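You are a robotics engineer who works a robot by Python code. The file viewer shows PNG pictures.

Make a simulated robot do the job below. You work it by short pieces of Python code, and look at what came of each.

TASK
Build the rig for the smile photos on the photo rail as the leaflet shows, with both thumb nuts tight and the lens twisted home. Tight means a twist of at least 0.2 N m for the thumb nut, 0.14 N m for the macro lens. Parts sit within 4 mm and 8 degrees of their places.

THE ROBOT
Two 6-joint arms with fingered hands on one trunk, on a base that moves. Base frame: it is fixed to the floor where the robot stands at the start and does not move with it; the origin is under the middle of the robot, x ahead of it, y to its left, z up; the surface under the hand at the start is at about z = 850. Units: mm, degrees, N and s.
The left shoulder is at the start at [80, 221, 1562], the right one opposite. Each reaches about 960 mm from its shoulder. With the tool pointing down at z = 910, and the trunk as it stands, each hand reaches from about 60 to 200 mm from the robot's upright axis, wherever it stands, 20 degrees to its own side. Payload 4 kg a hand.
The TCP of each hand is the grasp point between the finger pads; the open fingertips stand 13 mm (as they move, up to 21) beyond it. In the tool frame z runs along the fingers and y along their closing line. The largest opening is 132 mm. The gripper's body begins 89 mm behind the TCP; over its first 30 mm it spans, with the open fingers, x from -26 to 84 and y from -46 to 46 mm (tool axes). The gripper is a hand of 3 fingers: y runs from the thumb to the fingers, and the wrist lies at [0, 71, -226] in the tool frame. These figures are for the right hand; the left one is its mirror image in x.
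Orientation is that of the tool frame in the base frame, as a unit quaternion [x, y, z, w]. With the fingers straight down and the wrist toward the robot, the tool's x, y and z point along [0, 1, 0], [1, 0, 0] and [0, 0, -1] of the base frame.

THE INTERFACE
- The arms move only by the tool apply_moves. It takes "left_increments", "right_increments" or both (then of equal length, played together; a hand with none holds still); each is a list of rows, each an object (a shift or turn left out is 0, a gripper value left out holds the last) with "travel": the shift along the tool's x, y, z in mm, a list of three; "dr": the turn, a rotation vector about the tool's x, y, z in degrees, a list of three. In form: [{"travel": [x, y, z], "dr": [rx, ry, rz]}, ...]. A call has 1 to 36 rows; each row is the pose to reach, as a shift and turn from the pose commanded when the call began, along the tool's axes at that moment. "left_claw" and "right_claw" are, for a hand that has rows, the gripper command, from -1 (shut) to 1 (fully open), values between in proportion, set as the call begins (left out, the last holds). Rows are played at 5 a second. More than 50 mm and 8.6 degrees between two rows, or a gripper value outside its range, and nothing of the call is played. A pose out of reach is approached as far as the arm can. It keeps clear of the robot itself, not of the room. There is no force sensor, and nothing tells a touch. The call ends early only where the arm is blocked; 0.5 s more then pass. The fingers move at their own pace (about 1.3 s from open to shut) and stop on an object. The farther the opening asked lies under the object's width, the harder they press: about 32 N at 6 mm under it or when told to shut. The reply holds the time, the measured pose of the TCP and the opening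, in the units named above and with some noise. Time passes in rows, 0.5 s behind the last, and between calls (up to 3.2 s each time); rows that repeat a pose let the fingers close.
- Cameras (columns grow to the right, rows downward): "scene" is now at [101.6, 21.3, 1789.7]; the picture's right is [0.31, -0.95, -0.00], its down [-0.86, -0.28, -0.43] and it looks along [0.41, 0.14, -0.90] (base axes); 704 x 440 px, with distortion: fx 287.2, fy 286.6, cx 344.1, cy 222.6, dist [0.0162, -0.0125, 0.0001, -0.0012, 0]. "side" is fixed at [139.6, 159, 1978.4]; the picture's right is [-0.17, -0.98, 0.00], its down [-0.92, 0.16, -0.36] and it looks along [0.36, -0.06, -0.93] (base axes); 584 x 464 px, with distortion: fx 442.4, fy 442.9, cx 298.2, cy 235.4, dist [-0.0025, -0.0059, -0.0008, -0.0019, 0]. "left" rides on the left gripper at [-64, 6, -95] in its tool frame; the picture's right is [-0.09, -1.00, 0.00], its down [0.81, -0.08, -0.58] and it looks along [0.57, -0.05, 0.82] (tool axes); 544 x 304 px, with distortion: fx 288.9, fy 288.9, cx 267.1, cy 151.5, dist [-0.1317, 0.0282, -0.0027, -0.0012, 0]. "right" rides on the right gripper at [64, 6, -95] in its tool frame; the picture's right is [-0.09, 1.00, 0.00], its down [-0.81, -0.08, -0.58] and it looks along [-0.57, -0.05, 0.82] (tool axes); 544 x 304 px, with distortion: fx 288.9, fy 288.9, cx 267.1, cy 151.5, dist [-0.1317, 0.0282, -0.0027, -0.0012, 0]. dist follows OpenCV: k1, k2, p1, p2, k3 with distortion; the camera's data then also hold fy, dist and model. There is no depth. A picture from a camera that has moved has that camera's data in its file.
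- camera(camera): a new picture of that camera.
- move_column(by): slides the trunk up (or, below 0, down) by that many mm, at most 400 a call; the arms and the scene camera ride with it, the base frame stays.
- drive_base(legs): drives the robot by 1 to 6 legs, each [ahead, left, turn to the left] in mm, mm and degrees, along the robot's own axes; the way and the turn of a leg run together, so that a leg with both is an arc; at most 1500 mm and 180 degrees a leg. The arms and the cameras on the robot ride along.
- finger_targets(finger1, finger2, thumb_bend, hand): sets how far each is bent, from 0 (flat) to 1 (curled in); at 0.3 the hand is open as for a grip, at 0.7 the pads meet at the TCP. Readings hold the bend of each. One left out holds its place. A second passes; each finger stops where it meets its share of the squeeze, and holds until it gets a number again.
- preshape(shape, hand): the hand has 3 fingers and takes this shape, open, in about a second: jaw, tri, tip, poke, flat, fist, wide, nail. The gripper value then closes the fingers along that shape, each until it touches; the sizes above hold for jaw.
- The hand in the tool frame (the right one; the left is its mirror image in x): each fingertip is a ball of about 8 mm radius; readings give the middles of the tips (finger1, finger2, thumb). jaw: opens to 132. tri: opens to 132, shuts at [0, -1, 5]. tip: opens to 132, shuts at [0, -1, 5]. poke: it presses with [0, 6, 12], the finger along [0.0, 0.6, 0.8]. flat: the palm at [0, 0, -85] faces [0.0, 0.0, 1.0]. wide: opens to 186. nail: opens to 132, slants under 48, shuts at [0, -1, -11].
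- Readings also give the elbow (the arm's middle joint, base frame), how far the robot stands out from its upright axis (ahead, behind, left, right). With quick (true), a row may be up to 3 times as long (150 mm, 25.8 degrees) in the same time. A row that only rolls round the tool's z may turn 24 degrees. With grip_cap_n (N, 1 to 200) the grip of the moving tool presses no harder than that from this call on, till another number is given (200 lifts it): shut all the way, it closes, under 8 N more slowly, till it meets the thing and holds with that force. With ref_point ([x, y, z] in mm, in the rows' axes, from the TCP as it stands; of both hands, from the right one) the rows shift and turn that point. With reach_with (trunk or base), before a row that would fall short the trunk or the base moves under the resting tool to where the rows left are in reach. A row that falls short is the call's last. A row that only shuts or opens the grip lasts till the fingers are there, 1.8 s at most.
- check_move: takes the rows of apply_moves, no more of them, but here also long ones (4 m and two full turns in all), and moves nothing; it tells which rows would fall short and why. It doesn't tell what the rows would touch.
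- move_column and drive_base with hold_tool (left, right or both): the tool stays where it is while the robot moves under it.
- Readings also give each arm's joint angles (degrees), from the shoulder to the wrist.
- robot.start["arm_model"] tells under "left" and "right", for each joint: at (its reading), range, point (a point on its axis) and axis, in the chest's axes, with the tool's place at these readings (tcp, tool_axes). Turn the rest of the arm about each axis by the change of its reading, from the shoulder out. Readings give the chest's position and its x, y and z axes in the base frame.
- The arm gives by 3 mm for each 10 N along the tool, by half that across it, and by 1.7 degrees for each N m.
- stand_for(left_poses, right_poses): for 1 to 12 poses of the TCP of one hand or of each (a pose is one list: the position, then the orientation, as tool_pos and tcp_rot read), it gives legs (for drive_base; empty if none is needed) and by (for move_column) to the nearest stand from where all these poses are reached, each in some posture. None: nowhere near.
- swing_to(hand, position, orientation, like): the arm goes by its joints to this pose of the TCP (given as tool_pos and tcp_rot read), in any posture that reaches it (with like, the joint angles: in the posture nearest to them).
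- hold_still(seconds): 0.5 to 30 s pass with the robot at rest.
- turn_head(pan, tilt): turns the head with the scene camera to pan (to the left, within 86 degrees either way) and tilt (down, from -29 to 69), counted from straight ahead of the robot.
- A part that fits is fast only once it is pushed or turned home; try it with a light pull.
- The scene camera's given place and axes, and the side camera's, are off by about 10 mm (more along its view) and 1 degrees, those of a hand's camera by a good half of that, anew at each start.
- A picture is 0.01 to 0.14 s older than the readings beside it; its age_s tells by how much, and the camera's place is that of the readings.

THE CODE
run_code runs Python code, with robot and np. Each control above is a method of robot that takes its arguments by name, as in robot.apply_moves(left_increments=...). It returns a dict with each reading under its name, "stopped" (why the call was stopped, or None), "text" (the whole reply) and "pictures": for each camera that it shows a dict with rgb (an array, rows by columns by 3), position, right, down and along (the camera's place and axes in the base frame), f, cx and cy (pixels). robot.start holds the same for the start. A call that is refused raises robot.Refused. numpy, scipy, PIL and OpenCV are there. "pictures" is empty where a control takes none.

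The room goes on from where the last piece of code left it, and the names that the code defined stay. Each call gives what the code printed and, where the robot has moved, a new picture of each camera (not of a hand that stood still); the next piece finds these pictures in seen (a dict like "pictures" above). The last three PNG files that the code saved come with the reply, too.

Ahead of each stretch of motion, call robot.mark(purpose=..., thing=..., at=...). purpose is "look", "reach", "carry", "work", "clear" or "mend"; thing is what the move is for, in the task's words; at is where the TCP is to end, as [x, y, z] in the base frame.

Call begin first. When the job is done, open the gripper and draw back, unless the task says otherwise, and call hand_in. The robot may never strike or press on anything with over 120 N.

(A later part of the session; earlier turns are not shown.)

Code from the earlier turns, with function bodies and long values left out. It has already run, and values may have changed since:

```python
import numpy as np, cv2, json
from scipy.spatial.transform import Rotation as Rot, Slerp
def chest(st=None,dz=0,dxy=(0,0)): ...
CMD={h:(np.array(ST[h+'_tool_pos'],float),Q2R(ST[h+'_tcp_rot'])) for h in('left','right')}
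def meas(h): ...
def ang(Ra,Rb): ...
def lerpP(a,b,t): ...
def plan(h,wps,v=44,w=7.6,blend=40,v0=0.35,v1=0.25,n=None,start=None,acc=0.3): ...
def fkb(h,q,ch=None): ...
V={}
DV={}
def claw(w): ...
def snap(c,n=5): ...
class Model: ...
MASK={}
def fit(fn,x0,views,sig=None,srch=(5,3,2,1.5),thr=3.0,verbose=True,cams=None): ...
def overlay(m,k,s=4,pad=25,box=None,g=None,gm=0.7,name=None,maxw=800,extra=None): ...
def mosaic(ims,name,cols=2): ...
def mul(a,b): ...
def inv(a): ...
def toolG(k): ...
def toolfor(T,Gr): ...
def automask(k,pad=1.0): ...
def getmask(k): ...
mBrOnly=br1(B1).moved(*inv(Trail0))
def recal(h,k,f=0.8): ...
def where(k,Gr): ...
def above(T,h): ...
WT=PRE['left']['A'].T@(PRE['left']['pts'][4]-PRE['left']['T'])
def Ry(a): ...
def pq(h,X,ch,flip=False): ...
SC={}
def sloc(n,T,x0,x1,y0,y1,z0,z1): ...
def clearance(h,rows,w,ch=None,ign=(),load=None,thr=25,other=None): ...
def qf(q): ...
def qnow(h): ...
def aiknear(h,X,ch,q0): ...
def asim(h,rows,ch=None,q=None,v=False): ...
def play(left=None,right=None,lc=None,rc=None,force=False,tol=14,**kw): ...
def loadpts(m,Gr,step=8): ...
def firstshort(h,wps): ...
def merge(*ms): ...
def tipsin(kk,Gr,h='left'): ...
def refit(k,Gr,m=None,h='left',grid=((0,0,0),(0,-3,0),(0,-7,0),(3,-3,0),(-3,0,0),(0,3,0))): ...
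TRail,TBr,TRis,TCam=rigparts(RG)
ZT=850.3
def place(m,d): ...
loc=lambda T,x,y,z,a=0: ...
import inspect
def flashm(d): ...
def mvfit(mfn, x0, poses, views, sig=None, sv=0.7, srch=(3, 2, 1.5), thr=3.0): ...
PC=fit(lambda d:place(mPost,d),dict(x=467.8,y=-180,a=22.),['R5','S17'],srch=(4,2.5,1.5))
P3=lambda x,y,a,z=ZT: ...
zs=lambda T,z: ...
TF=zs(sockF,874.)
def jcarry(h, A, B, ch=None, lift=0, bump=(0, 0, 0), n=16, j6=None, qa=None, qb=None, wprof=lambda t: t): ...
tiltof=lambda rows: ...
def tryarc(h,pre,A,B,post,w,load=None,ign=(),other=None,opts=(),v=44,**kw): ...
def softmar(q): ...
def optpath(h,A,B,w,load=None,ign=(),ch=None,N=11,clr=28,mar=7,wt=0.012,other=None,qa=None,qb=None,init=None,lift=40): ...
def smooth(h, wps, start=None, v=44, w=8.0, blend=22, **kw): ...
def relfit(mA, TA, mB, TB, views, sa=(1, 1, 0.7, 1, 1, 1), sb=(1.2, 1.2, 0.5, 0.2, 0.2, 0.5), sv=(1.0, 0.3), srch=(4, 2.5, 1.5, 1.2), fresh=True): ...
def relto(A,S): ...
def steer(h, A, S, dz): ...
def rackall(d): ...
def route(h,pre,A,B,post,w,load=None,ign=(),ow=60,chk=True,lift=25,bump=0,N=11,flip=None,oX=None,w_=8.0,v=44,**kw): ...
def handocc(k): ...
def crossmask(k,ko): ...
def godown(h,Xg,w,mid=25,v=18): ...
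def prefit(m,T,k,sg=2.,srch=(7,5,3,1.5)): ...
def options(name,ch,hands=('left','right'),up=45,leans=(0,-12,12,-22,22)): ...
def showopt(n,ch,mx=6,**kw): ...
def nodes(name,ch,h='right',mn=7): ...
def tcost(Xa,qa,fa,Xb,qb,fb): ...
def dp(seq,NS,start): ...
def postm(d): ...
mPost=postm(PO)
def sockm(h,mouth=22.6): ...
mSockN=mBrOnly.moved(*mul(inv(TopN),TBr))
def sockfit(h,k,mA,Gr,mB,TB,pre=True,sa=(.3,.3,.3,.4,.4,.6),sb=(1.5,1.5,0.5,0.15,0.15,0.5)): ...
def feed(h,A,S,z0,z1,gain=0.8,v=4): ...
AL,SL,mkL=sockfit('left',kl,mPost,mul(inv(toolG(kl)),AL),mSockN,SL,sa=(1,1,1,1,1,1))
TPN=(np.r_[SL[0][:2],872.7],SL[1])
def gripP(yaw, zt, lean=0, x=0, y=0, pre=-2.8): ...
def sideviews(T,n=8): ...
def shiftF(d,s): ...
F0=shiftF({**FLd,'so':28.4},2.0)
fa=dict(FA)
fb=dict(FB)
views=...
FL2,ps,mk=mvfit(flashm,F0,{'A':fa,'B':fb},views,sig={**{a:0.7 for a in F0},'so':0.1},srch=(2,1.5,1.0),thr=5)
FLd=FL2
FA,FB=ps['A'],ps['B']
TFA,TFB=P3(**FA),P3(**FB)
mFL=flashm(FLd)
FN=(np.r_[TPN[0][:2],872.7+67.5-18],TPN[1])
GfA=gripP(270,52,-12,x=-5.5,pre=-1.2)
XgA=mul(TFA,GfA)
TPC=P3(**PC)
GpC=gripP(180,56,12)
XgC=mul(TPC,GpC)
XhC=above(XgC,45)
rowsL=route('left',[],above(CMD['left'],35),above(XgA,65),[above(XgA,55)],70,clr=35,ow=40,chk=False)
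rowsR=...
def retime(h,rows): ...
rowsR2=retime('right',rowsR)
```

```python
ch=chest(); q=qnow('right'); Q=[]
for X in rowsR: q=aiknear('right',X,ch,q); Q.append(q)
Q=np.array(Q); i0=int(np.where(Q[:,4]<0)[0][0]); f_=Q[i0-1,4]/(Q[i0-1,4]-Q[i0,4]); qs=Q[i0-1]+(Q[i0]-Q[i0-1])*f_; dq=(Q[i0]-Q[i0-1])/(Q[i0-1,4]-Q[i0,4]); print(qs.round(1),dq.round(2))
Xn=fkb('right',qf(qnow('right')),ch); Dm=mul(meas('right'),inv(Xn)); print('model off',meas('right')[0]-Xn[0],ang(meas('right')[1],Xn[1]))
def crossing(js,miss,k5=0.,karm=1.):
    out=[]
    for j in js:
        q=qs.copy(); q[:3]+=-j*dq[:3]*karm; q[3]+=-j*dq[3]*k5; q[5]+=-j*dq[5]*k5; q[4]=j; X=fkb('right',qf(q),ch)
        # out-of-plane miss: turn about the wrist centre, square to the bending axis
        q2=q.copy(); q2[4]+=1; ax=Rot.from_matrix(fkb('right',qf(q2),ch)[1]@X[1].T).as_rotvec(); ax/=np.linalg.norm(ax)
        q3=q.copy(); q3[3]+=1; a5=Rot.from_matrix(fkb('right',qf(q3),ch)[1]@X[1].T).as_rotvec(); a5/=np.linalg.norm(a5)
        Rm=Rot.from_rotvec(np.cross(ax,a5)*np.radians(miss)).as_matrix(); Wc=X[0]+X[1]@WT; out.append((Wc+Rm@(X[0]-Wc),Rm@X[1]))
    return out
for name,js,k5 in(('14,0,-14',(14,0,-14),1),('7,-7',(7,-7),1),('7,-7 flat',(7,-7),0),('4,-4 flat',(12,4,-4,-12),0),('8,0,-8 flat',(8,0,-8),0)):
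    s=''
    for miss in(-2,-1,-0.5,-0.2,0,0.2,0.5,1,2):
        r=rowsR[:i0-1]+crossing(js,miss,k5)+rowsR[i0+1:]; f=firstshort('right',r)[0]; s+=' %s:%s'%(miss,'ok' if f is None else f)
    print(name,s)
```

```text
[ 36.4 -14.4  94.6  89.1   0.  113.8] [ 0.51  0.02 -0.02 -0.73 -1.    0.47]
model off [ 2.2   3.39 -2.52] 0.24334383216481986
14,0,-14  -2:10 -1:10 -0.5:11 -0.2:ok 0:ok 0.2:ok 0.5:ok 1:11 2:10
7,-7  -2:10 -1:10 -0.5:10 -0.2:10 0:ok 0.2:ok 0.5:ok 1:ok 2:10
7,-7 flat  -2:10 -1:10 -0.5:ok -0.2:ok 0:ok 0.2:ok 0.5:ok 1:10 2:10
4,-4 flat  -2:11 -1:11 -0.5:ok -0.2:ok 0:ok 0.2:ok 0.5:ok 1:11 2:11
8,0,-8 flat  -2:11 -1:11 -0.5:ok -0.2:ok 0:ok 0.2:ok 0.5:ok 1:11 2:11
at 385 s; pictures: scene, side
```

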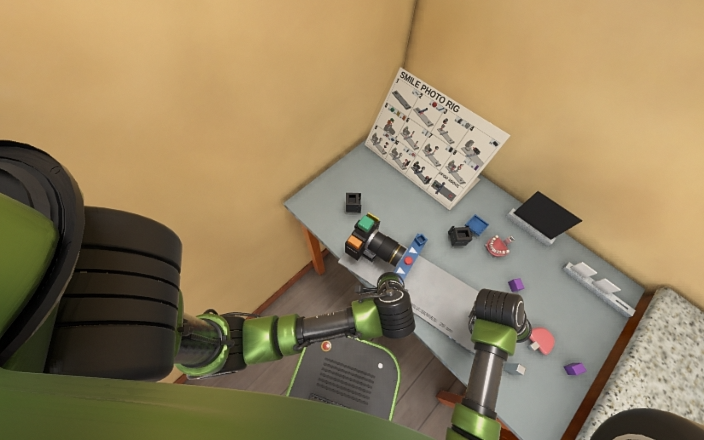

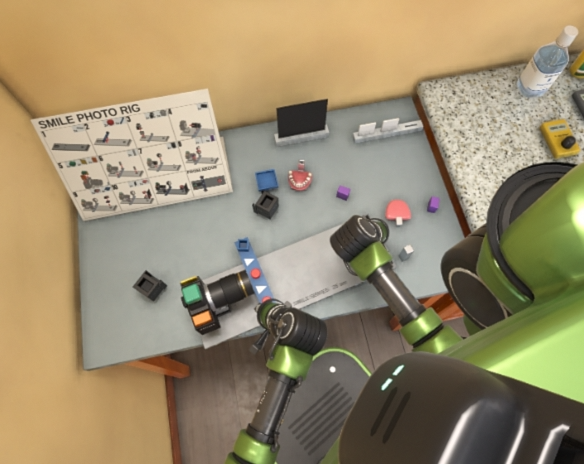

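```python
def tune(h,rows):
    ch=chest(); q=qnow(h); Q=[]
    for X in rows: q=aiknear(h,X,ch,q); Q.append(q)
    Q=np.array(Q); sg=np.sign(Q[:,4]); ii=np.where(sg!=sg[0])[0]
    if len(ii)==0: return rows
    i0=int(ii[0]); j0=i0-2 if abs(Q[i0-1,4])<3 else i0-1; j1=i0+1 if abs(Q[i0,4])<3 else i0
    f_=Q[j0,4]/(Q[j0,4]-Q[j1,4]); q=Q[j0]+(Q[j1]-Q[j0])*f_; X=fkb(h,qf(q),ch); axs=[]
    for j in(4,3): q2=q.copy(); q2[j]+=1; a=Rot.from_matrix(fkb(h,qf(q2),ch)[1]@X[1].T).as_rotvec(); axs.append(a/np.linalg.norm(a))
    ax=np.cross(*axs); x0=j0+(j1-j0)*f_
    def var(miss):
        out=[]
        for i,X in enumerate(rows):
            w=np.clip(1.4-abs(i-x0)/2.5,0,1); Rm=Rot.from_rotvec(ax*np.radians(miss*w)).as_matrix(); Wc=X[0]+X[1]@WT; out.append((Wc+Rm@(X[0]-Wc),Rm@X[1]))
        return out
    ms=np.arange(-1.6,1.61,0.2); ok=np.array([firstshort(h,var(m)[:36])[0] is None for m in ms]); print('  window',ms[ok].round(1))
    assert ok.any(); return var(float(np.median(ms[ok])))
rowsR2=tune('right',rowsR)
print(max(ang(a[1],b[1]) for a,b in zip(rowsR2[:-1],rowsR2[1:])),max(np.linalg.norm(a[0]-b[0]) for a,b in zip(rowsR2[:-1],rowsR2[1:])))
robot.mark(purpose='reach',thing='third grey post and first flash head',at=XgC[0].round().tolist())
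play(left=rowsL,right=rowsR2,force=True)
kr=snap('R'); kl=snap('L'); automask(kr,0.3); automask(kl,0.3)
dC=fit(lambda d:place(mPost,d),dict(PC),[kr],srch=(8,5,2.5,1.5))
dA=fit(lambda d:place(mFL,d),dict(FA),[kl],srch=(8,5,2.5,1.5))
mosaic([overlay(place(mPost,dC),kr,s=6),overlay(place(mFL,dA),kl,s=6)],'a.png')
```

```text
window [0.4 0.6 0.8 1.  1.2 1.4 1.6]
8.022377653152883 37.06965667002458
t 389.5
 left pos [482.2 491.5 963.4] err [-0.07  2.32  1.7 ] rot err [ 0.01 -0.02  0.18] psi -132.2 w 69.8 q [  -4.    7.   93.   -6.  -60. -152.]
 right pos [ 466.3 -182.6  956.7] err [ 0.35 -1.15  1.  ] rot err [-0.11  0.17  0.06] psi -160.0 w 39.9 q [ 69. -21. 120.  37. -87. 128.]
R122 tool [ 465.83 -181.68  956.43] -cmd [-0.12 -0.23  0.74] [-0.18  0.11  0.13]
L65 tool [482.02 490.92 962.8 ] -cmd [-0.25  1.74  1.1 ] [-0.01 -0.08  0.15]
x=466.17(0.09) y=-178.72(0.11) a=15.88(0.61) | n {'R122': (139, 141)} med 0.24
x=486.82(0.05) y=485.19(0.05) a=-42.15(0.17) | n {'L65': (304, 313)} med 0.26
at 390 s; pictures: scene, right, left, side, a.png
```

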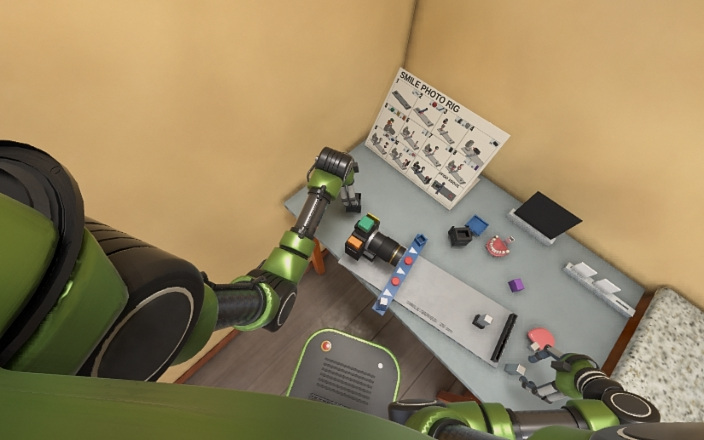

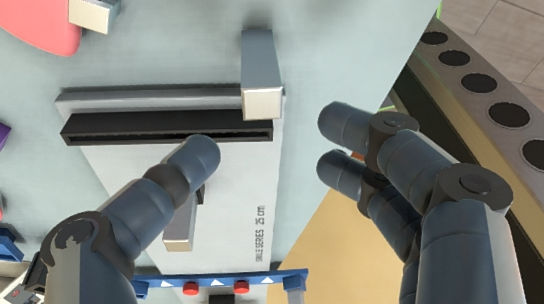

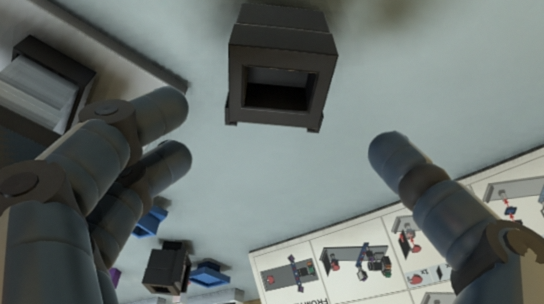

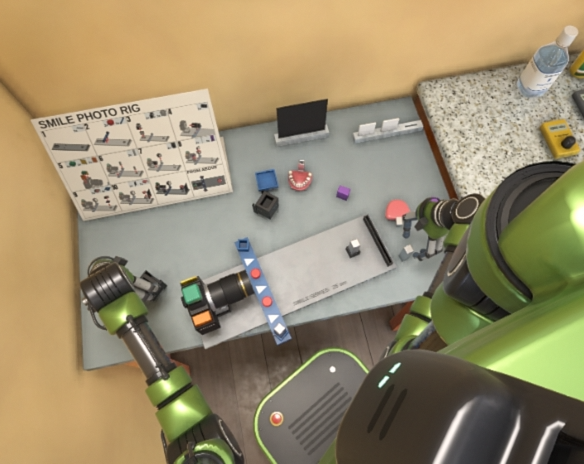

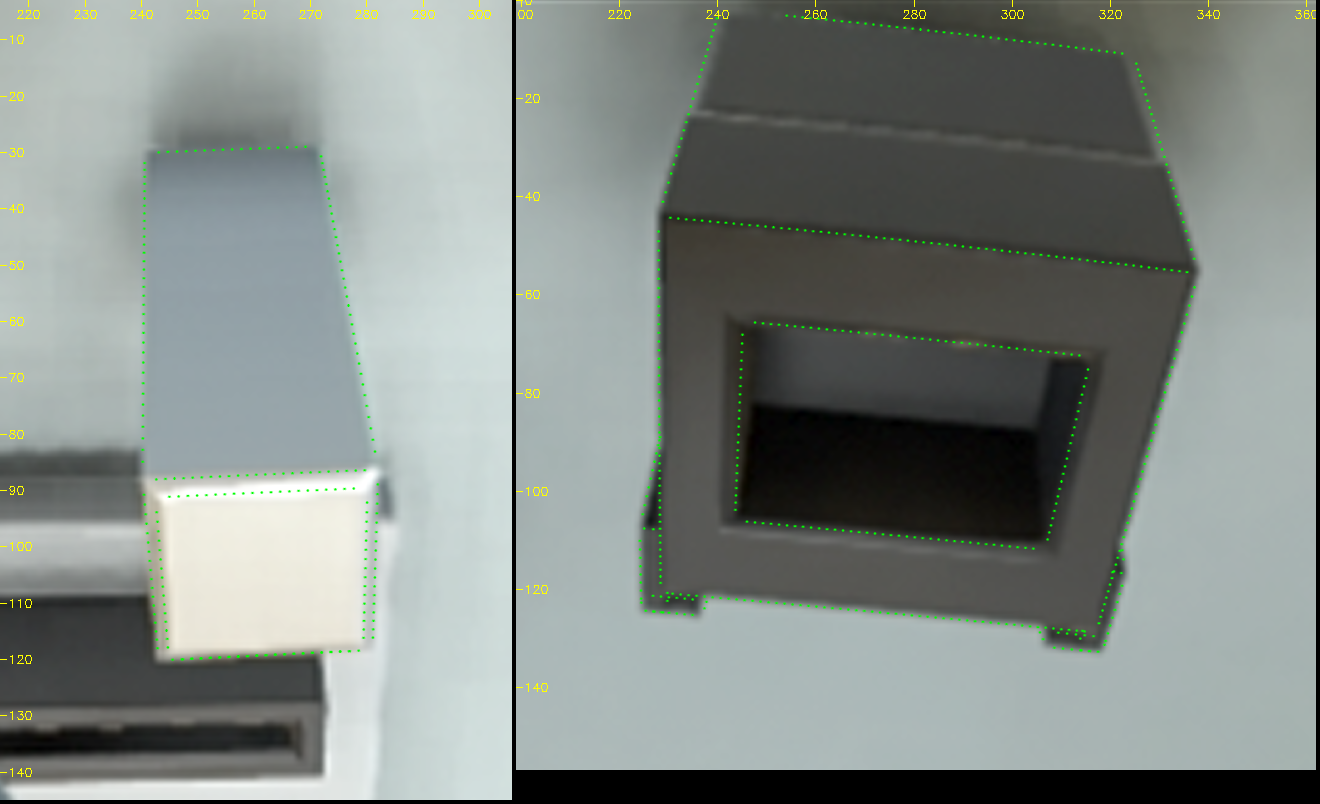

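```python
TPC=P3(dC['x'],dC['y'],16.5); TFA=P3(**dA); recal('right',kr,0.7); recal('left',kl,0.7)
XgC=mul(TPC,GpC); XgA=mul(TFA,GfA)
rr=plan('right',[above(XgC,22),XgC],v=16,w=4,v0=0.35,v1=0.25,blend=10); rl=plan('left',[above(XgA,28),XgA],v=18,w=4,v0=0.35,v1=0.25,blend=10)
play(left=rl,right=rr,lc=claw(60),rc=claw(30))
kr=snap('R'); kl=snap('L'); automask(kr,0.3); automask(kl,0.3)
dC=fit(lambda d:place(mPost,d),{**dC,'z':ZT},[kr],srch=(5,3,1.5),sig=dict(z=0.8))
dA=fit(lambda d:place(mFL,d),{**dA,'z':ZT},[kl],srch=(5,3,1.5),sig=dict(z=0.8))
print(tipsin(kr,mul(inv(toolG(kr)),P3(**dC)),'right')); print(tipsin(kl,mul(inv(toolG(kl)),P3(**dA)),'left'))
mosaic([overlay(place(mPost,dC),kr,s=5),overlay(place(mFL,dA),kl,s=5)],'a.png')
```

```text
t 391.2
 left pos [482.4 489.7 907. ] err [0.29 0.12 0.3 ] rot err [-0.1   0.02  0.19] psi -132.2 w 59.9 q [  -5.    8.   83.   -7.  -51. -151.]
 right pos [ 468.3 -180.   910.4] err [ 1.65 -0.45 -0.3 ] rot err [ 0.17  0.27 -0.17] psi -163.1 w 29.4 q [ 68. -22. 113.  37. -79. 126.]
R123 tool [ 468.   -179.52  910.21] -cmd [ 1.35  0.04 -0.48] [ 0.18  0.19 -0.11]
L66 tool [482.7  489.64 906.  ] -cmd [ 0.59  0.06 -0.7 ] [-0.01  0.04  0.21]
x=466.46(0.10) y=-179.64(0.25) a=16.13(0.49) z=850.45(0.25) | n {'R123': (175, 177)} med 0.30
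x=487.04(0.09) y=484.79(0.08) a=-42.10(0.16) z=850.46(0.09) | n {'L66': (358, 370)} med 0.59
[[-20.3 -11.3  53.6]
 [-21.7  11.2  58.5]
 [ 25.    0.7  55. ]]
[[-17.1 -36.5  49. ]
 [  6.3 -37.3  53.8]
 [ -5.9  38.7  50.9]]
at 391 s; pictures: scene, right, left, side, a.png
```

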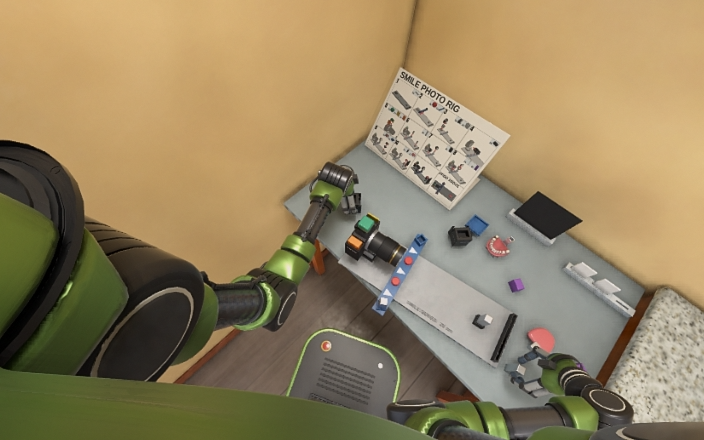

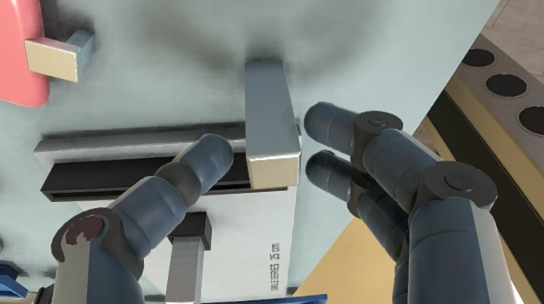

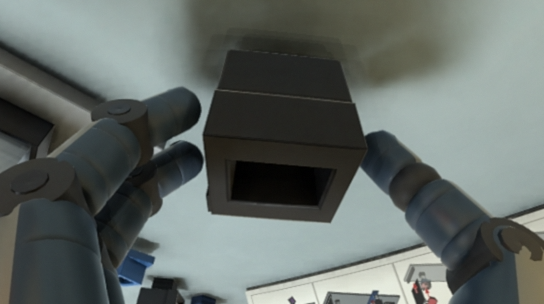

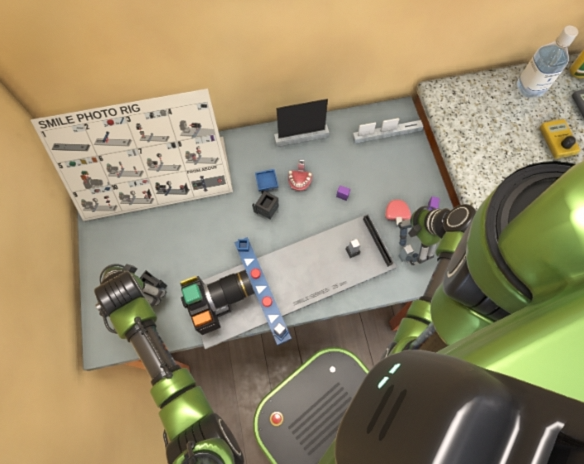

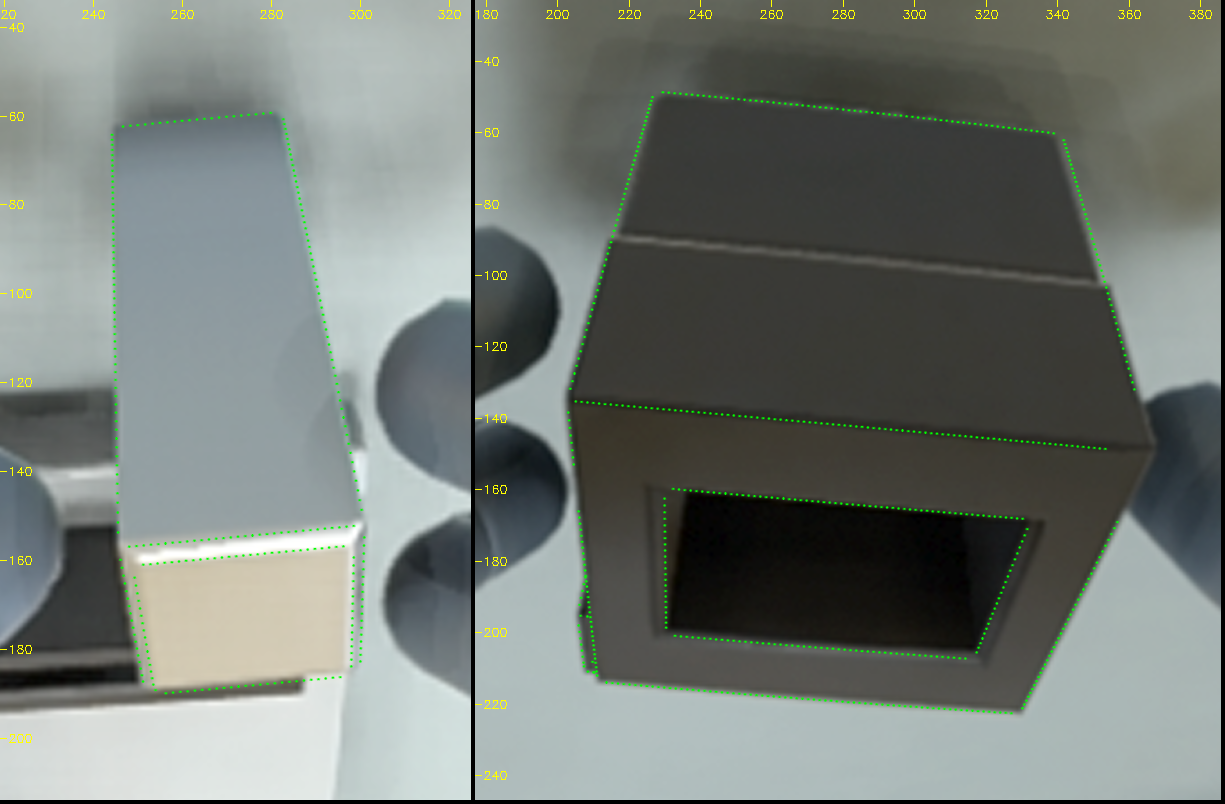

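```python
TPC=P3(**dC); TFA=P3(**dA)
XR=(CMD['right'][0]+TPC[1]@[-1.7,0,0],CMD['right'][1]); XL=(CMD['left'][0]+TFA[1]@[0,-0.7,0.5],CMD['left'][1])
play(left=[XL],right=[XR])
play(left=[CMD['left']],right=[CMD['right']],lc=-1,rc=-1,grip_cap_n=21)
kr=snap('R'); kl=snap('L')
def flashm(d):
    m=Model(); hx=d['dx']/2
    m.box((0,0),d['so'],d['so'],0,d['z0'],top=False)
    m.box((d['cx'],0),d['dx']-d['e'],d['wy']-d['e'],d['z0'],d['zm'],top=False)
    m.box((d['cx'],0),d['dx'],d['wy'],d['zm'],d['z1'])
    m.rect((d['px'],0),d['pl'],d['pw'],d['z1']-1.2)
    for s in(-1,1):
        m.box(((d['r0']+d['r1'])/2,s*(d['ro']/2-1.5)),d['r1']-d['r0'],3,d['zr0'],d['zr'])
        m.box((d['r1']-1.2,s*(d['ro']/2+d['li'])/2),2.4,d['ro']/2-d['li'],d['zr0'],d['zr'])
    m.box(((d['cx']+hx+d['r1'])/2,0),d['r1']-d['cx']-hx,d['ro']-6,d['zr0'],d['zr0']+3,top=False,vert=False)
    return m
views={**{k:'A' for k in ['L14','L15','L29','L27','L23','L21','R41','L47','L41','L65','L66']},**{k:'B' for k in ['R37b','R68','R40','R77','L29b','L27b']}}
FLd,ps,mk=mvfit(flashm,{**FLd,'e':0.6,'zm':45.5,'wy':48.,'dx':44.,'px':-4.,'pl':22.4},{'A':FA,'B':FB},views,sig={**{a:0.5 for a in FLd},'so':0.1,'e':0.5,'zm':2},srch=(2,1.5,1.0),thr=4)
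mFL=flashm(FLd)
GrPC=refit(kr,mul(inv(toolG(kr)),TPC),mPost,'right',grid=((0,0,0),(0,0,3),(0,0,-3),(2,0,0),(-2,0,0)))
GrFA=refit(kl,mul(inv(toolG(kl)),TFA),mFL,'left',grid=((0,0,0),(0,2,0),(0,-2,0),(2,0,0),(-2,0,0)))
TnC=where(kr,GrPC); print(tipsin(kr,GrPC,'right')); TnA=where(kl,GrFA); print(tipsin(kl,GrFA,'left'))
mosaic([overlay(mPost.moved(*TnC),kr+'h',s=5),overlay(mFL.moved(*TnA),kl+'h',s=5)],'a.png')
```

```text
t 391.8
 left pos [482.7 488.4 907.2] err [ 1.06 -0.66 -0.  ] rot err [ 0.01 -0.02  0.2 ] psi -132.2 w 59.9 q [  -5.    7.   84.   -7.  -51. -151.]
 right pos [ 467.1 -181.1  911.2] err [ 2.08 -1.08  0.5 ] rot err [0.15 0.   0.06] psi -162.9 w 29.4 q [ 68. -22. 113.  37. -79. 126.]
t 393.4
 left pos [483.1 488.1 907.2] err [ 1.46 -0.96 -0.  ] rot err [-0.1   0.02  0.19] psi -132.2 w 43.8 q [  -5.    7.   84.   -7.  -51. -151.]
 right pos [ 467.4 -178.9  909.9] err [ 2.38  1.12 -0.8 ] rot err [ 0.14 -0.01  0.13] psi -162.8 w 16.4 q [ 68. -22. 113.  37. -79. 126.]
R124 tool [ 467.16 -178.95  909.82] -cmd [ 2.15  1.08 -0.88] [0.2  0.22 0.  ]
L67 tool [482.   488.69 907.31] -cmd [ 0.35 -0.37  0.11] [-0.06 -0.    0.15]
so=28.42(0.09) z0=17.83(0.17) dx=43.73(0.10) wy=47.81(0.08) cx=-3.92(0.16) z1=69.49(0.13) px=-4.00(0.50) pl=22.40(0.50) pw=32.25(0.50) r0=14.28(0.18) r1=26.27(0.17) ro=53.76(0.12) zr0=17.74(0.22) zr=63.37(0.17) li=19.83(0.22) e=0.71(0.12) zm=46.06(0.15) Ax=486.99(0.25) Ay=484.91(0.25) Aa=-42.04(0.07) Bx=662.41(0.35) By=163.02(0.36) Ba=50.66(0.16) | n {'L14': (155, 201), 'L15': (134, 151), 'L29': (233, 292), 'L27': (103, 122), 'L23': (272, 283), 'L21': (248, 269), 'R41': (165, 190), 'L47': (179, 194), 'L41': (218, 232), 'L65': (260, 269), 'L66': (293, 320), 'R37b': (223, 275), 'R68': (134, 166), 'R40': (154, 169), 'R77': (151, 159), 'L29b': (88,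 105), 'L27b': (80, 89)} med 0.22

score 0.72
x=0.21(0.25) y=0.04(0.29) z=0.06(0.38) rx=0.13(0.27) ry=-0.20(0.25) rz=-0.30(0.80) | n {'R124h': (118, 121)} med 0.21
score 0.85
x=-0.01(0.19) y=-0.02(0.21) z=-0.00(0.10) rx=-0.02(0.22) ry=0.02(0.20) rz=-0.02(0.28) | n {'L67h': (269, 270)} med 0.18
  part [ 468.04 -177.67  849.77] [17.6  -1.88 -0.06]
[[-16.2 -12.5  53.3]
 [-15.2  11.7  59. ]
 [ 15.1  -0.5  56. ]]
  part [486.82 484.09 851.45] [-42.35   0.35   0.1 ]
[[-17.4 -29.8  48.6]
 [  6.  -30.6  54.6]
 [ -6.   29.6  52.9]]
at 393 s; pictures: scene, right, left, side, a.png
```

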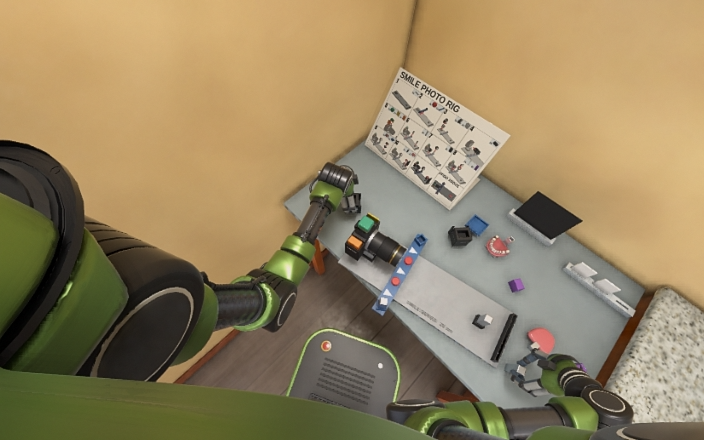

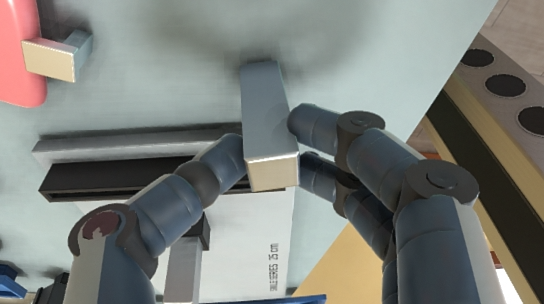

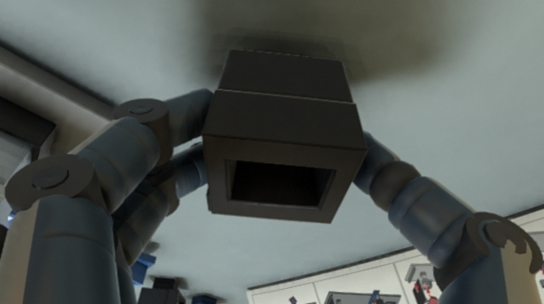

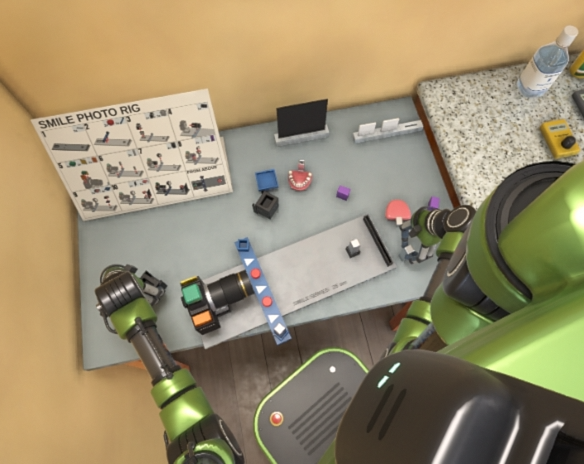

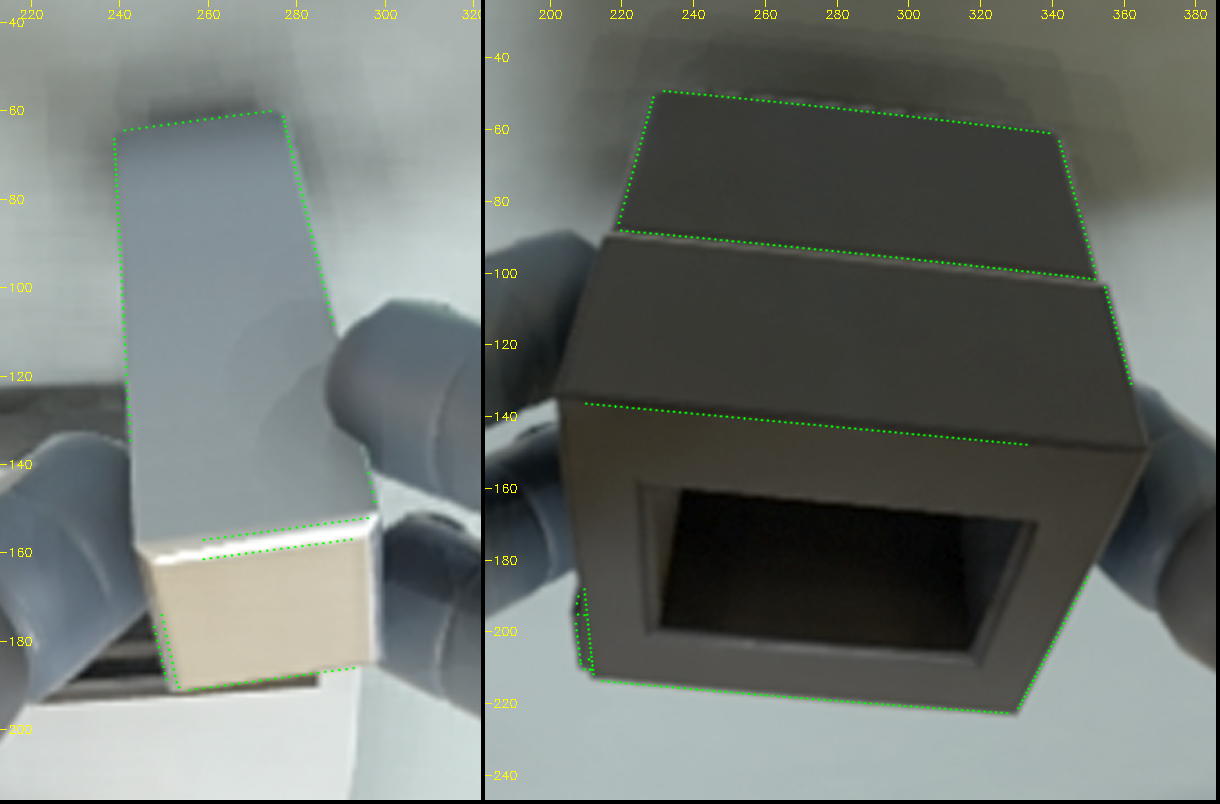

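```python
src=inspect.getsource(flashm).replace("m.rect((d['px'],0),d['pl'],d['pw'],d['z1']-1.2)","m.rect((d['px'],0),d['pl']+2,d['pw']+2,d['z1'])"); exec(src); mFL=flashm(FLd)
del SC['postC'],SC['flashA']
TSF=loc(TF,0,0,0,180)
BR=toolfor(zs(TSF,892.3+13),GrPC); BL=toolfor(zs(FN,940.2+14),GrFA)
print(BR[0],pq('right',BR,chest()),BL[0],pq('left',BL,chest()))
rowsR=route('right',[],above(CMD['right'],25),above(BR,14),[BR],17,loadpts(mPost,GrPC),clr=35,ow=44,chk=False,oX=BL)
rowsL=route('left',[],above(CMD['left'],25),above(BL,14),[BL],44,loadpts(mFL,GrFA),clr=35,ow=17,chk=False,oX=BR,v=38)
clearance('left',rowsL,44,other=(rowsR,17),thr=0,load=loadpts(mFL,GrFA))
```

```text
[560.6  239.2  965.35] [-7, 12, 88, 31, -79, 142] m29 [ 313.94  180.35 1010.05] [-57, -20, 127, -31, -81, -112] m19
  right 15 rows, min margin 6 at 5, max dq 10, end [ -7.  12.  88.  31. -79. 142.]
  tilt 29 [[465, -180, 924], [464, -131, 987], [458, -10, 1002], [512, 108, 989], [554, 220, 984]]
  right clear: table 13 (load@0), sockF 13 (load@14), rail 23 (load@0), ARM 99 (elbow/flange@14)
  left 18 rows, min margin 7 at 10, max dq 7, end [ -57.  -20.  127.  -31.  -81. -112.]
  tilt 15 [[482, 489, 918], [476, 466, 1002], [450, 420, 1099], [392, 350, 1149], [354, 262, 1097], [319, 191, 1033]]
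  left clear: table 11 (load@0), postN 14 (load@17), ARM 99 (flange/elbow@16)
  left clear: ARM 99 (flange/elbow@16)
at 393 s; pictures: none, as the robot has not moved
```

```python
assert firstshort('left',rowsL)[0] is None and firstshort('right',rowsR)[0] is None
robot.mark(purpose='carry',thing='third grey post and first flash head',at=toolfor(TSF,GrPC)[0].round().tolist())
play(left=rowsL,right=rowsR)
kr=snap('R'); kl=snap('L')
GrPC=refit(kr,GrPC,mPost,'right',grid=((0,0,0),(2,0,0),(-2,0,0))); GrFA=refit(kl,GrFA,mFL,'left',grid=((0,0,0),(2,0,0),(-2,0,0),(0,2,0),(0,-2,0)))
TnC=where(kr,GrPC); TnA=where(kl,GrFA)
TopF=zs(TSF,892.4); mSockF=mBrOnly.moved(*mul(inv(TopF),TBr))
AR,SR,mkR=sockfit('right',kr,mPost,GrPC,mSockF,TopF); relto(AR,SR); print(SR[0])
mosaic([overlay(mkR(kr),kr,s=7,box=(210,10,330,130),maxw=850),overlay(merge(mSockN.moved(*SL),mPost.moved(*TPN)),kl,s=5,box=(200,0,380,130),extra=mFL.moved(*TnA),gm=0.6)],'a.png')
```

```text
t 397.5
 left pos [ 315.4  178.4 1008.1] err [ 1.46 -1.95 -1.95] rot err [-0.19  0.12  0.03] psi -140.6 w 44.2 q [ -58.  -20.  128.  -32.  -82. -111.]
 right pos [561.8 239.  965.6] err [ 1.2  -0.2   0.25] rot err [0.3  0.38 0.  ] psi -100.6 w 16.3 q [ -7.  11.  89.  32. -80. 142.]
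R125 tool [561.22 239.09 965.69] -cmd [ 0.61 -0.11  0.34] [0.3  0.26 0.  ]
L68 tool [ 314.76  178.25 1008.49] -cmd [ 0.82 -2.1  -1.56] [-0.2   0.02  0.1 ]
score 0.75
x=0.02(0.28) y=-0.04(0.23) z=0.06(0.39) rx=-0.02(0.24) ry=0.07(0.25) rz=0.12(0.78) | n {'R125h': (123, 123)} med 0.22
score 0.72
x=-0.01(0.19) y=-0.02(0.16) z=0.00(0.09) rx=-0.03(0.15) ry=0.02(0.17) rz=-0.02(0.23) | n {'L68h': (359, 374)} med 0.26
  part [559.   237.11 905.57] [82.57  2.25  1.65]
  part [319.03 172.76 952.76] [-50.85   0.16  -0.11]
ax=-0.00(0.18) bx=0.14(0.18) ay=-0.01(0.15) by=-0.05(0.09) az=0.01(0.22) bz=0.34(0.38) arx=0.00(0.18) brx=-0.04(0.14) ary=0.05(0.18) bry=0.06(0.13) arz=0.03(0.46) brz=-0.10(0.17) | n {'R125': (327, 332)} med 0.25
  part in place frame [-1.99  1.81 12.61] [2.74 2.19 1.63]
[561.12 238.72 892.97]
at 397 s; pictures: scene, right, left, side, a.png
```

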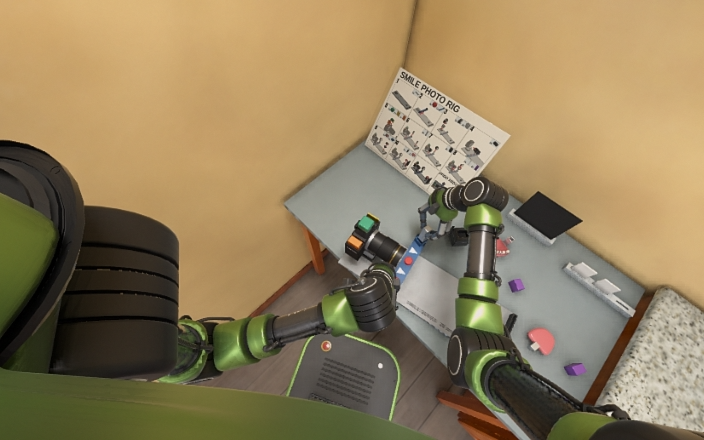

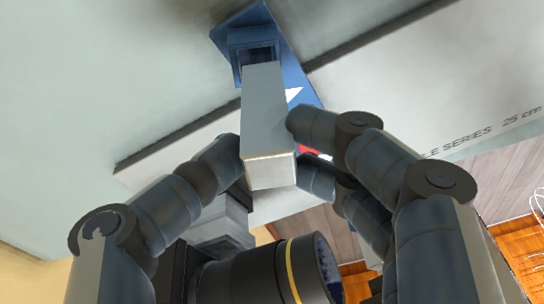

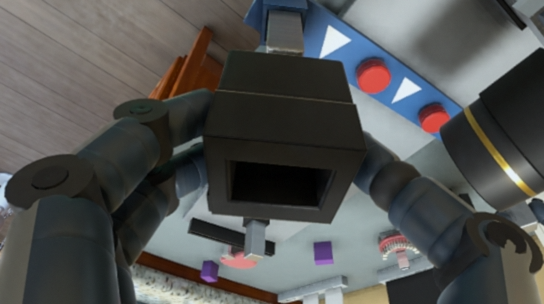

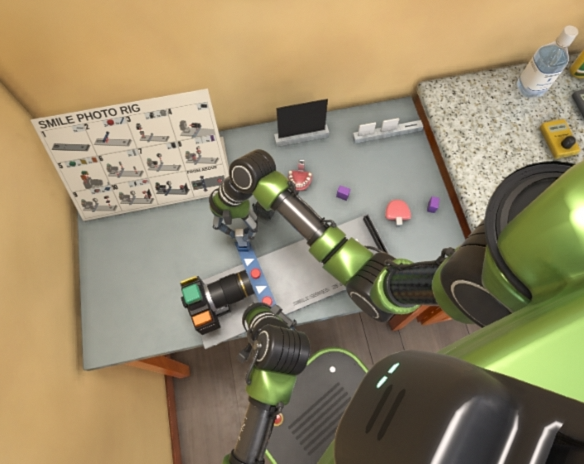

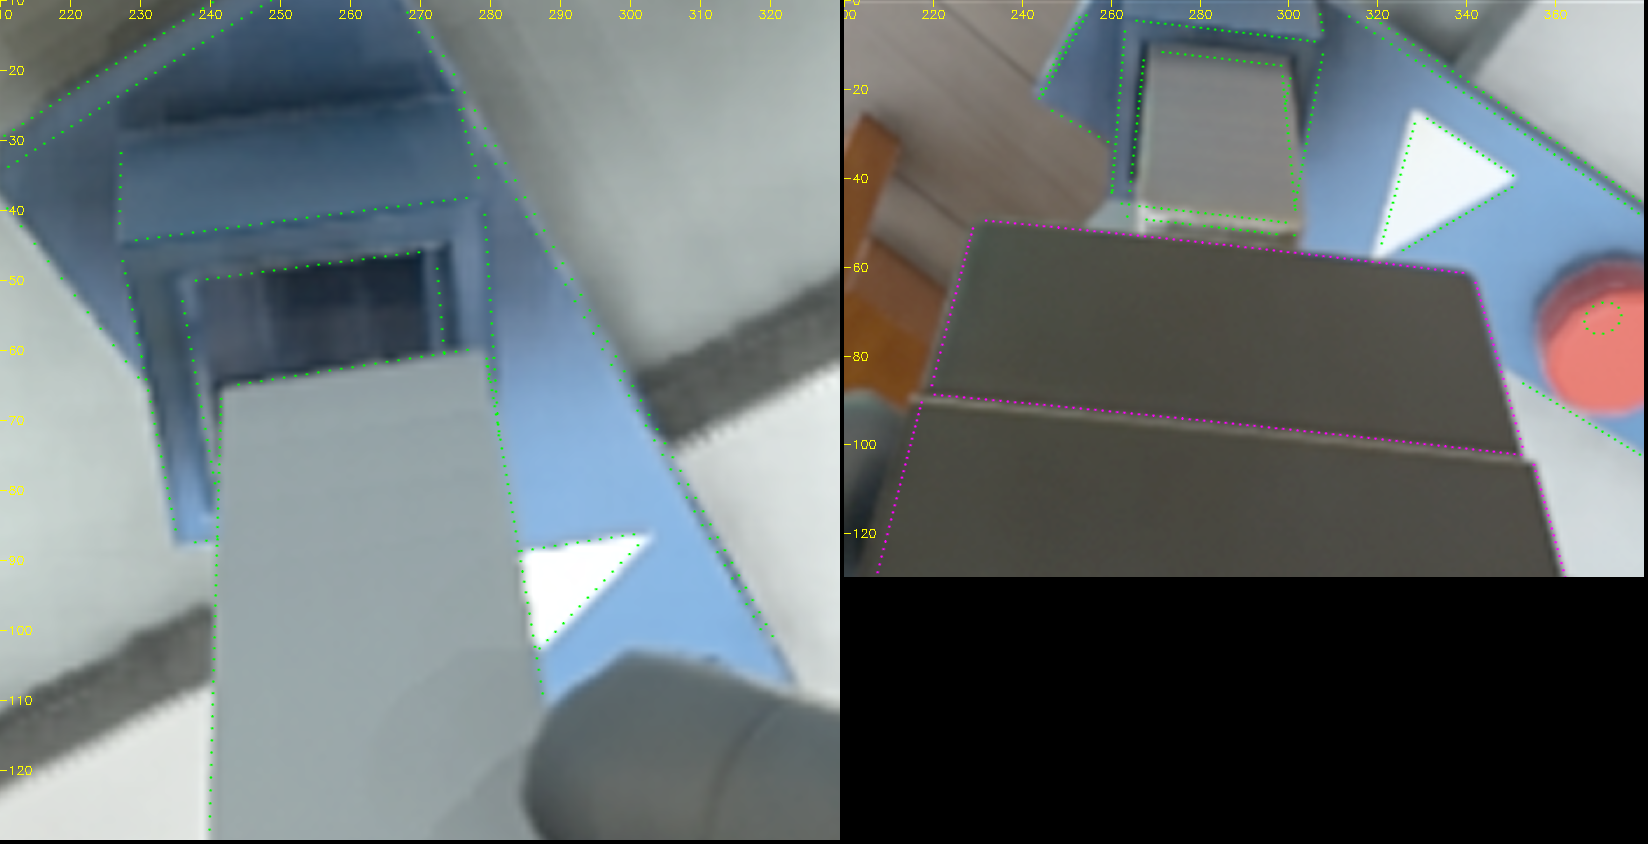

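```python
GrPC=mul(inv(toolG(kr)),AR)
play(right=plan('right',[steer('right',AR,SR,2.4)],v=6,w=2,v0=0.6,v1=0.5))
kr=snap('R')
AR,SR,mkR=sockfit('right',kr,mPost,GrPC,mSockF,SR); relto(AR,SR); print(SR[0])
overlay(mkR(kr),kr,s=9,box=(215,25,305,105),maxw=850,name='a.png');
```

```text
t 398.7
 right pos [561.1 239.1 955.3] err [0.36 0.3  0.1 ] rot err [0.21 0.09 0.14] psi -103.3 w 16.3 q [ -7.   9.  90.  31. -75. 143.]
R126 tool [561.   239.51 955.22] -cmd [0.26 0.71 0.02] [0.25 0.05 0.14]
ax=0.03(0.17) bx=-0.02(0.17) ay=-0.03(0.15) by=0.02(0.09) az=0.10(0.22) bz=-0.08(0.35) arx=0.03(0.18) brx=-0.03(0.14) ary=0.08(0.18) bry=-0.01(0.13) arz=-0.04(0.47) brz=-0.00(0.16) | n {'R126': (316, 319)} med 0.21
  part in place frame [0.83 0.05 2.33] [-0.01 -0.04 -0.1 ]
[560.92 238.66 892.81]
at 399 s; pictures: scene, right, side, a.png
```

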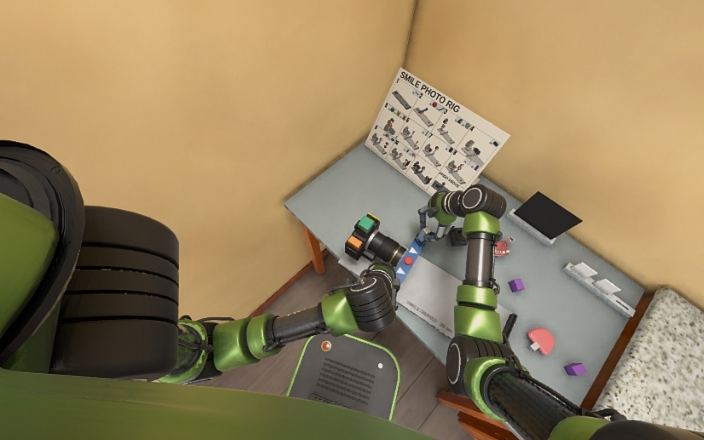

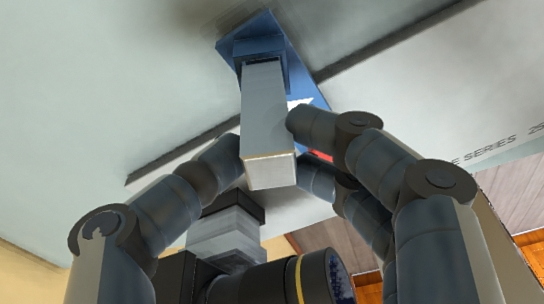

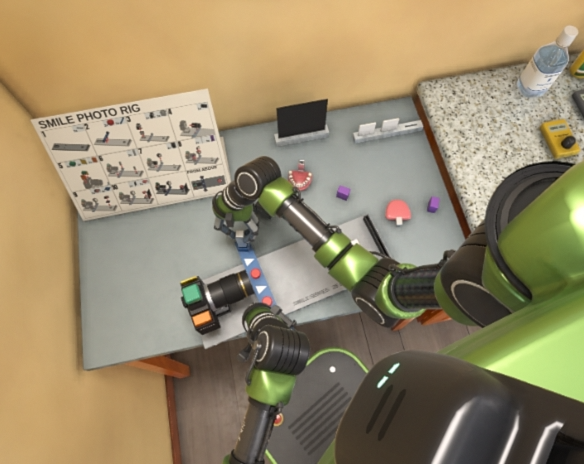

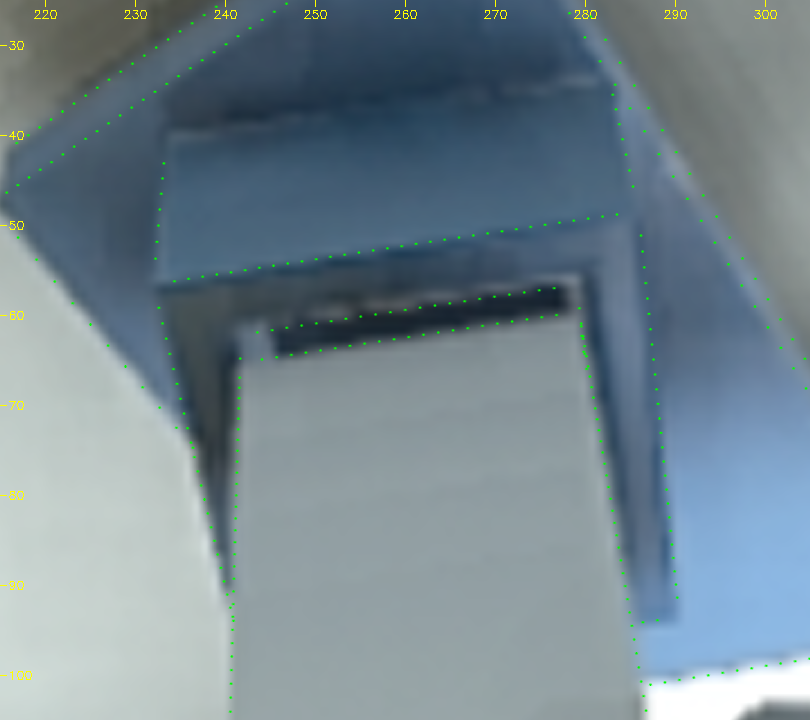

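```python
GrPC=mul(inv(toolG(kr)),AR); eR=toolG(kr)[0]-CMD['right'][0]
play(right=feed('right',AR,SR,1.9,-6.5,gain=0.7))
kr=snap('R'); print('give',toolG(kr)[0]-CMD['right'][0]-eR)
AR,SR,mkR=sockfit('right',kr,mPost,GrPC,mSockF,SR,sa=(.6,.6,1,1,1,1)); r_=relto(AR,SR)
if r_[0][2]<-4.5:
    play(right=plan('right',[above(CMD['right'],-20.2-r_[0][2])],v=5,v0=0.7,v1=0.5))
    kr=snap('R'); print('give',toolG(kr)[0]-CMD['right'][0]-eR)
    AR,SR,mkR=sockfit('right',kr,mPost,GrPC,mSockF,SR,sa=(.6,.6,1,1,1,1)); r_=relto(AR,SR)
overlay(mkR(kr),kr,s=5,box=(200,25,330,200),maxw=850,name='a.png');
```

```text
t 400.0
 right pos [561.  238.2 946.1] err [ 0.22 -0.05 -0.27] rot err [ 0.23 -0.01  0.14] psi -103.3 w 16.5 q [ -7.   9.  89.  32. -74. 142.]
R127 tool [560.79 238.29 946.05] -cmd [ 0.    0.04 -0.33] [ 0.24 -0.07  0.07]
give [-0.26 -0.67 -0.35]
ax=0.58(0.44) bx=-0.04(0.18) ay=0.52(0.23) by=0.04(0.09) az=0.46(0.37) bz=-0.06(0.38) arx=0.76(0.27) brx=-0.04(0.14) ary=-0.08(0.37) bry=-0.00(0.14) arz=0.59(0.70) brz=-0.03(0.19) | n {'R127': (265, 274)} med 0.19
  part in place frame [ 0.59 -0.54 -6.12] [ 0.61 -0.83 -0.06]
t 401.2
 right pos [560.9 239.4 933.3] err [0.12 1.15 1.01] rot err [ 0.23 -0.01  0.14] psi -103.3 w 16.7 q [ -7.   9.  86.  32. -72. 141.]
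R128 tool [561.06 239.02 933.21] -cmd [0.27 0.78 0.91] [ 0.22 -0.06  0.11]
give [0.01 0.07 0.89]
ax=0.28(0.48) bx=0.08(0.18) ay=0.21(0.29) by=0.00(0.09) az=0.47(0.37) bz=0.34(0.37) arx=0.09(0.30) brx=-0.04(0.14) ary=0.21(0.38) bry=-0.05(0.14) arz=0.06(0.76) brz=-0.03(0.22) | n {'R128': (257, 265)} med 0.24
  part in place frame [  0.53  -0.26 -19.55] [ 0.15 -0.13  0.19]
at 401 s; pictures: scene, right, side, a.png
```

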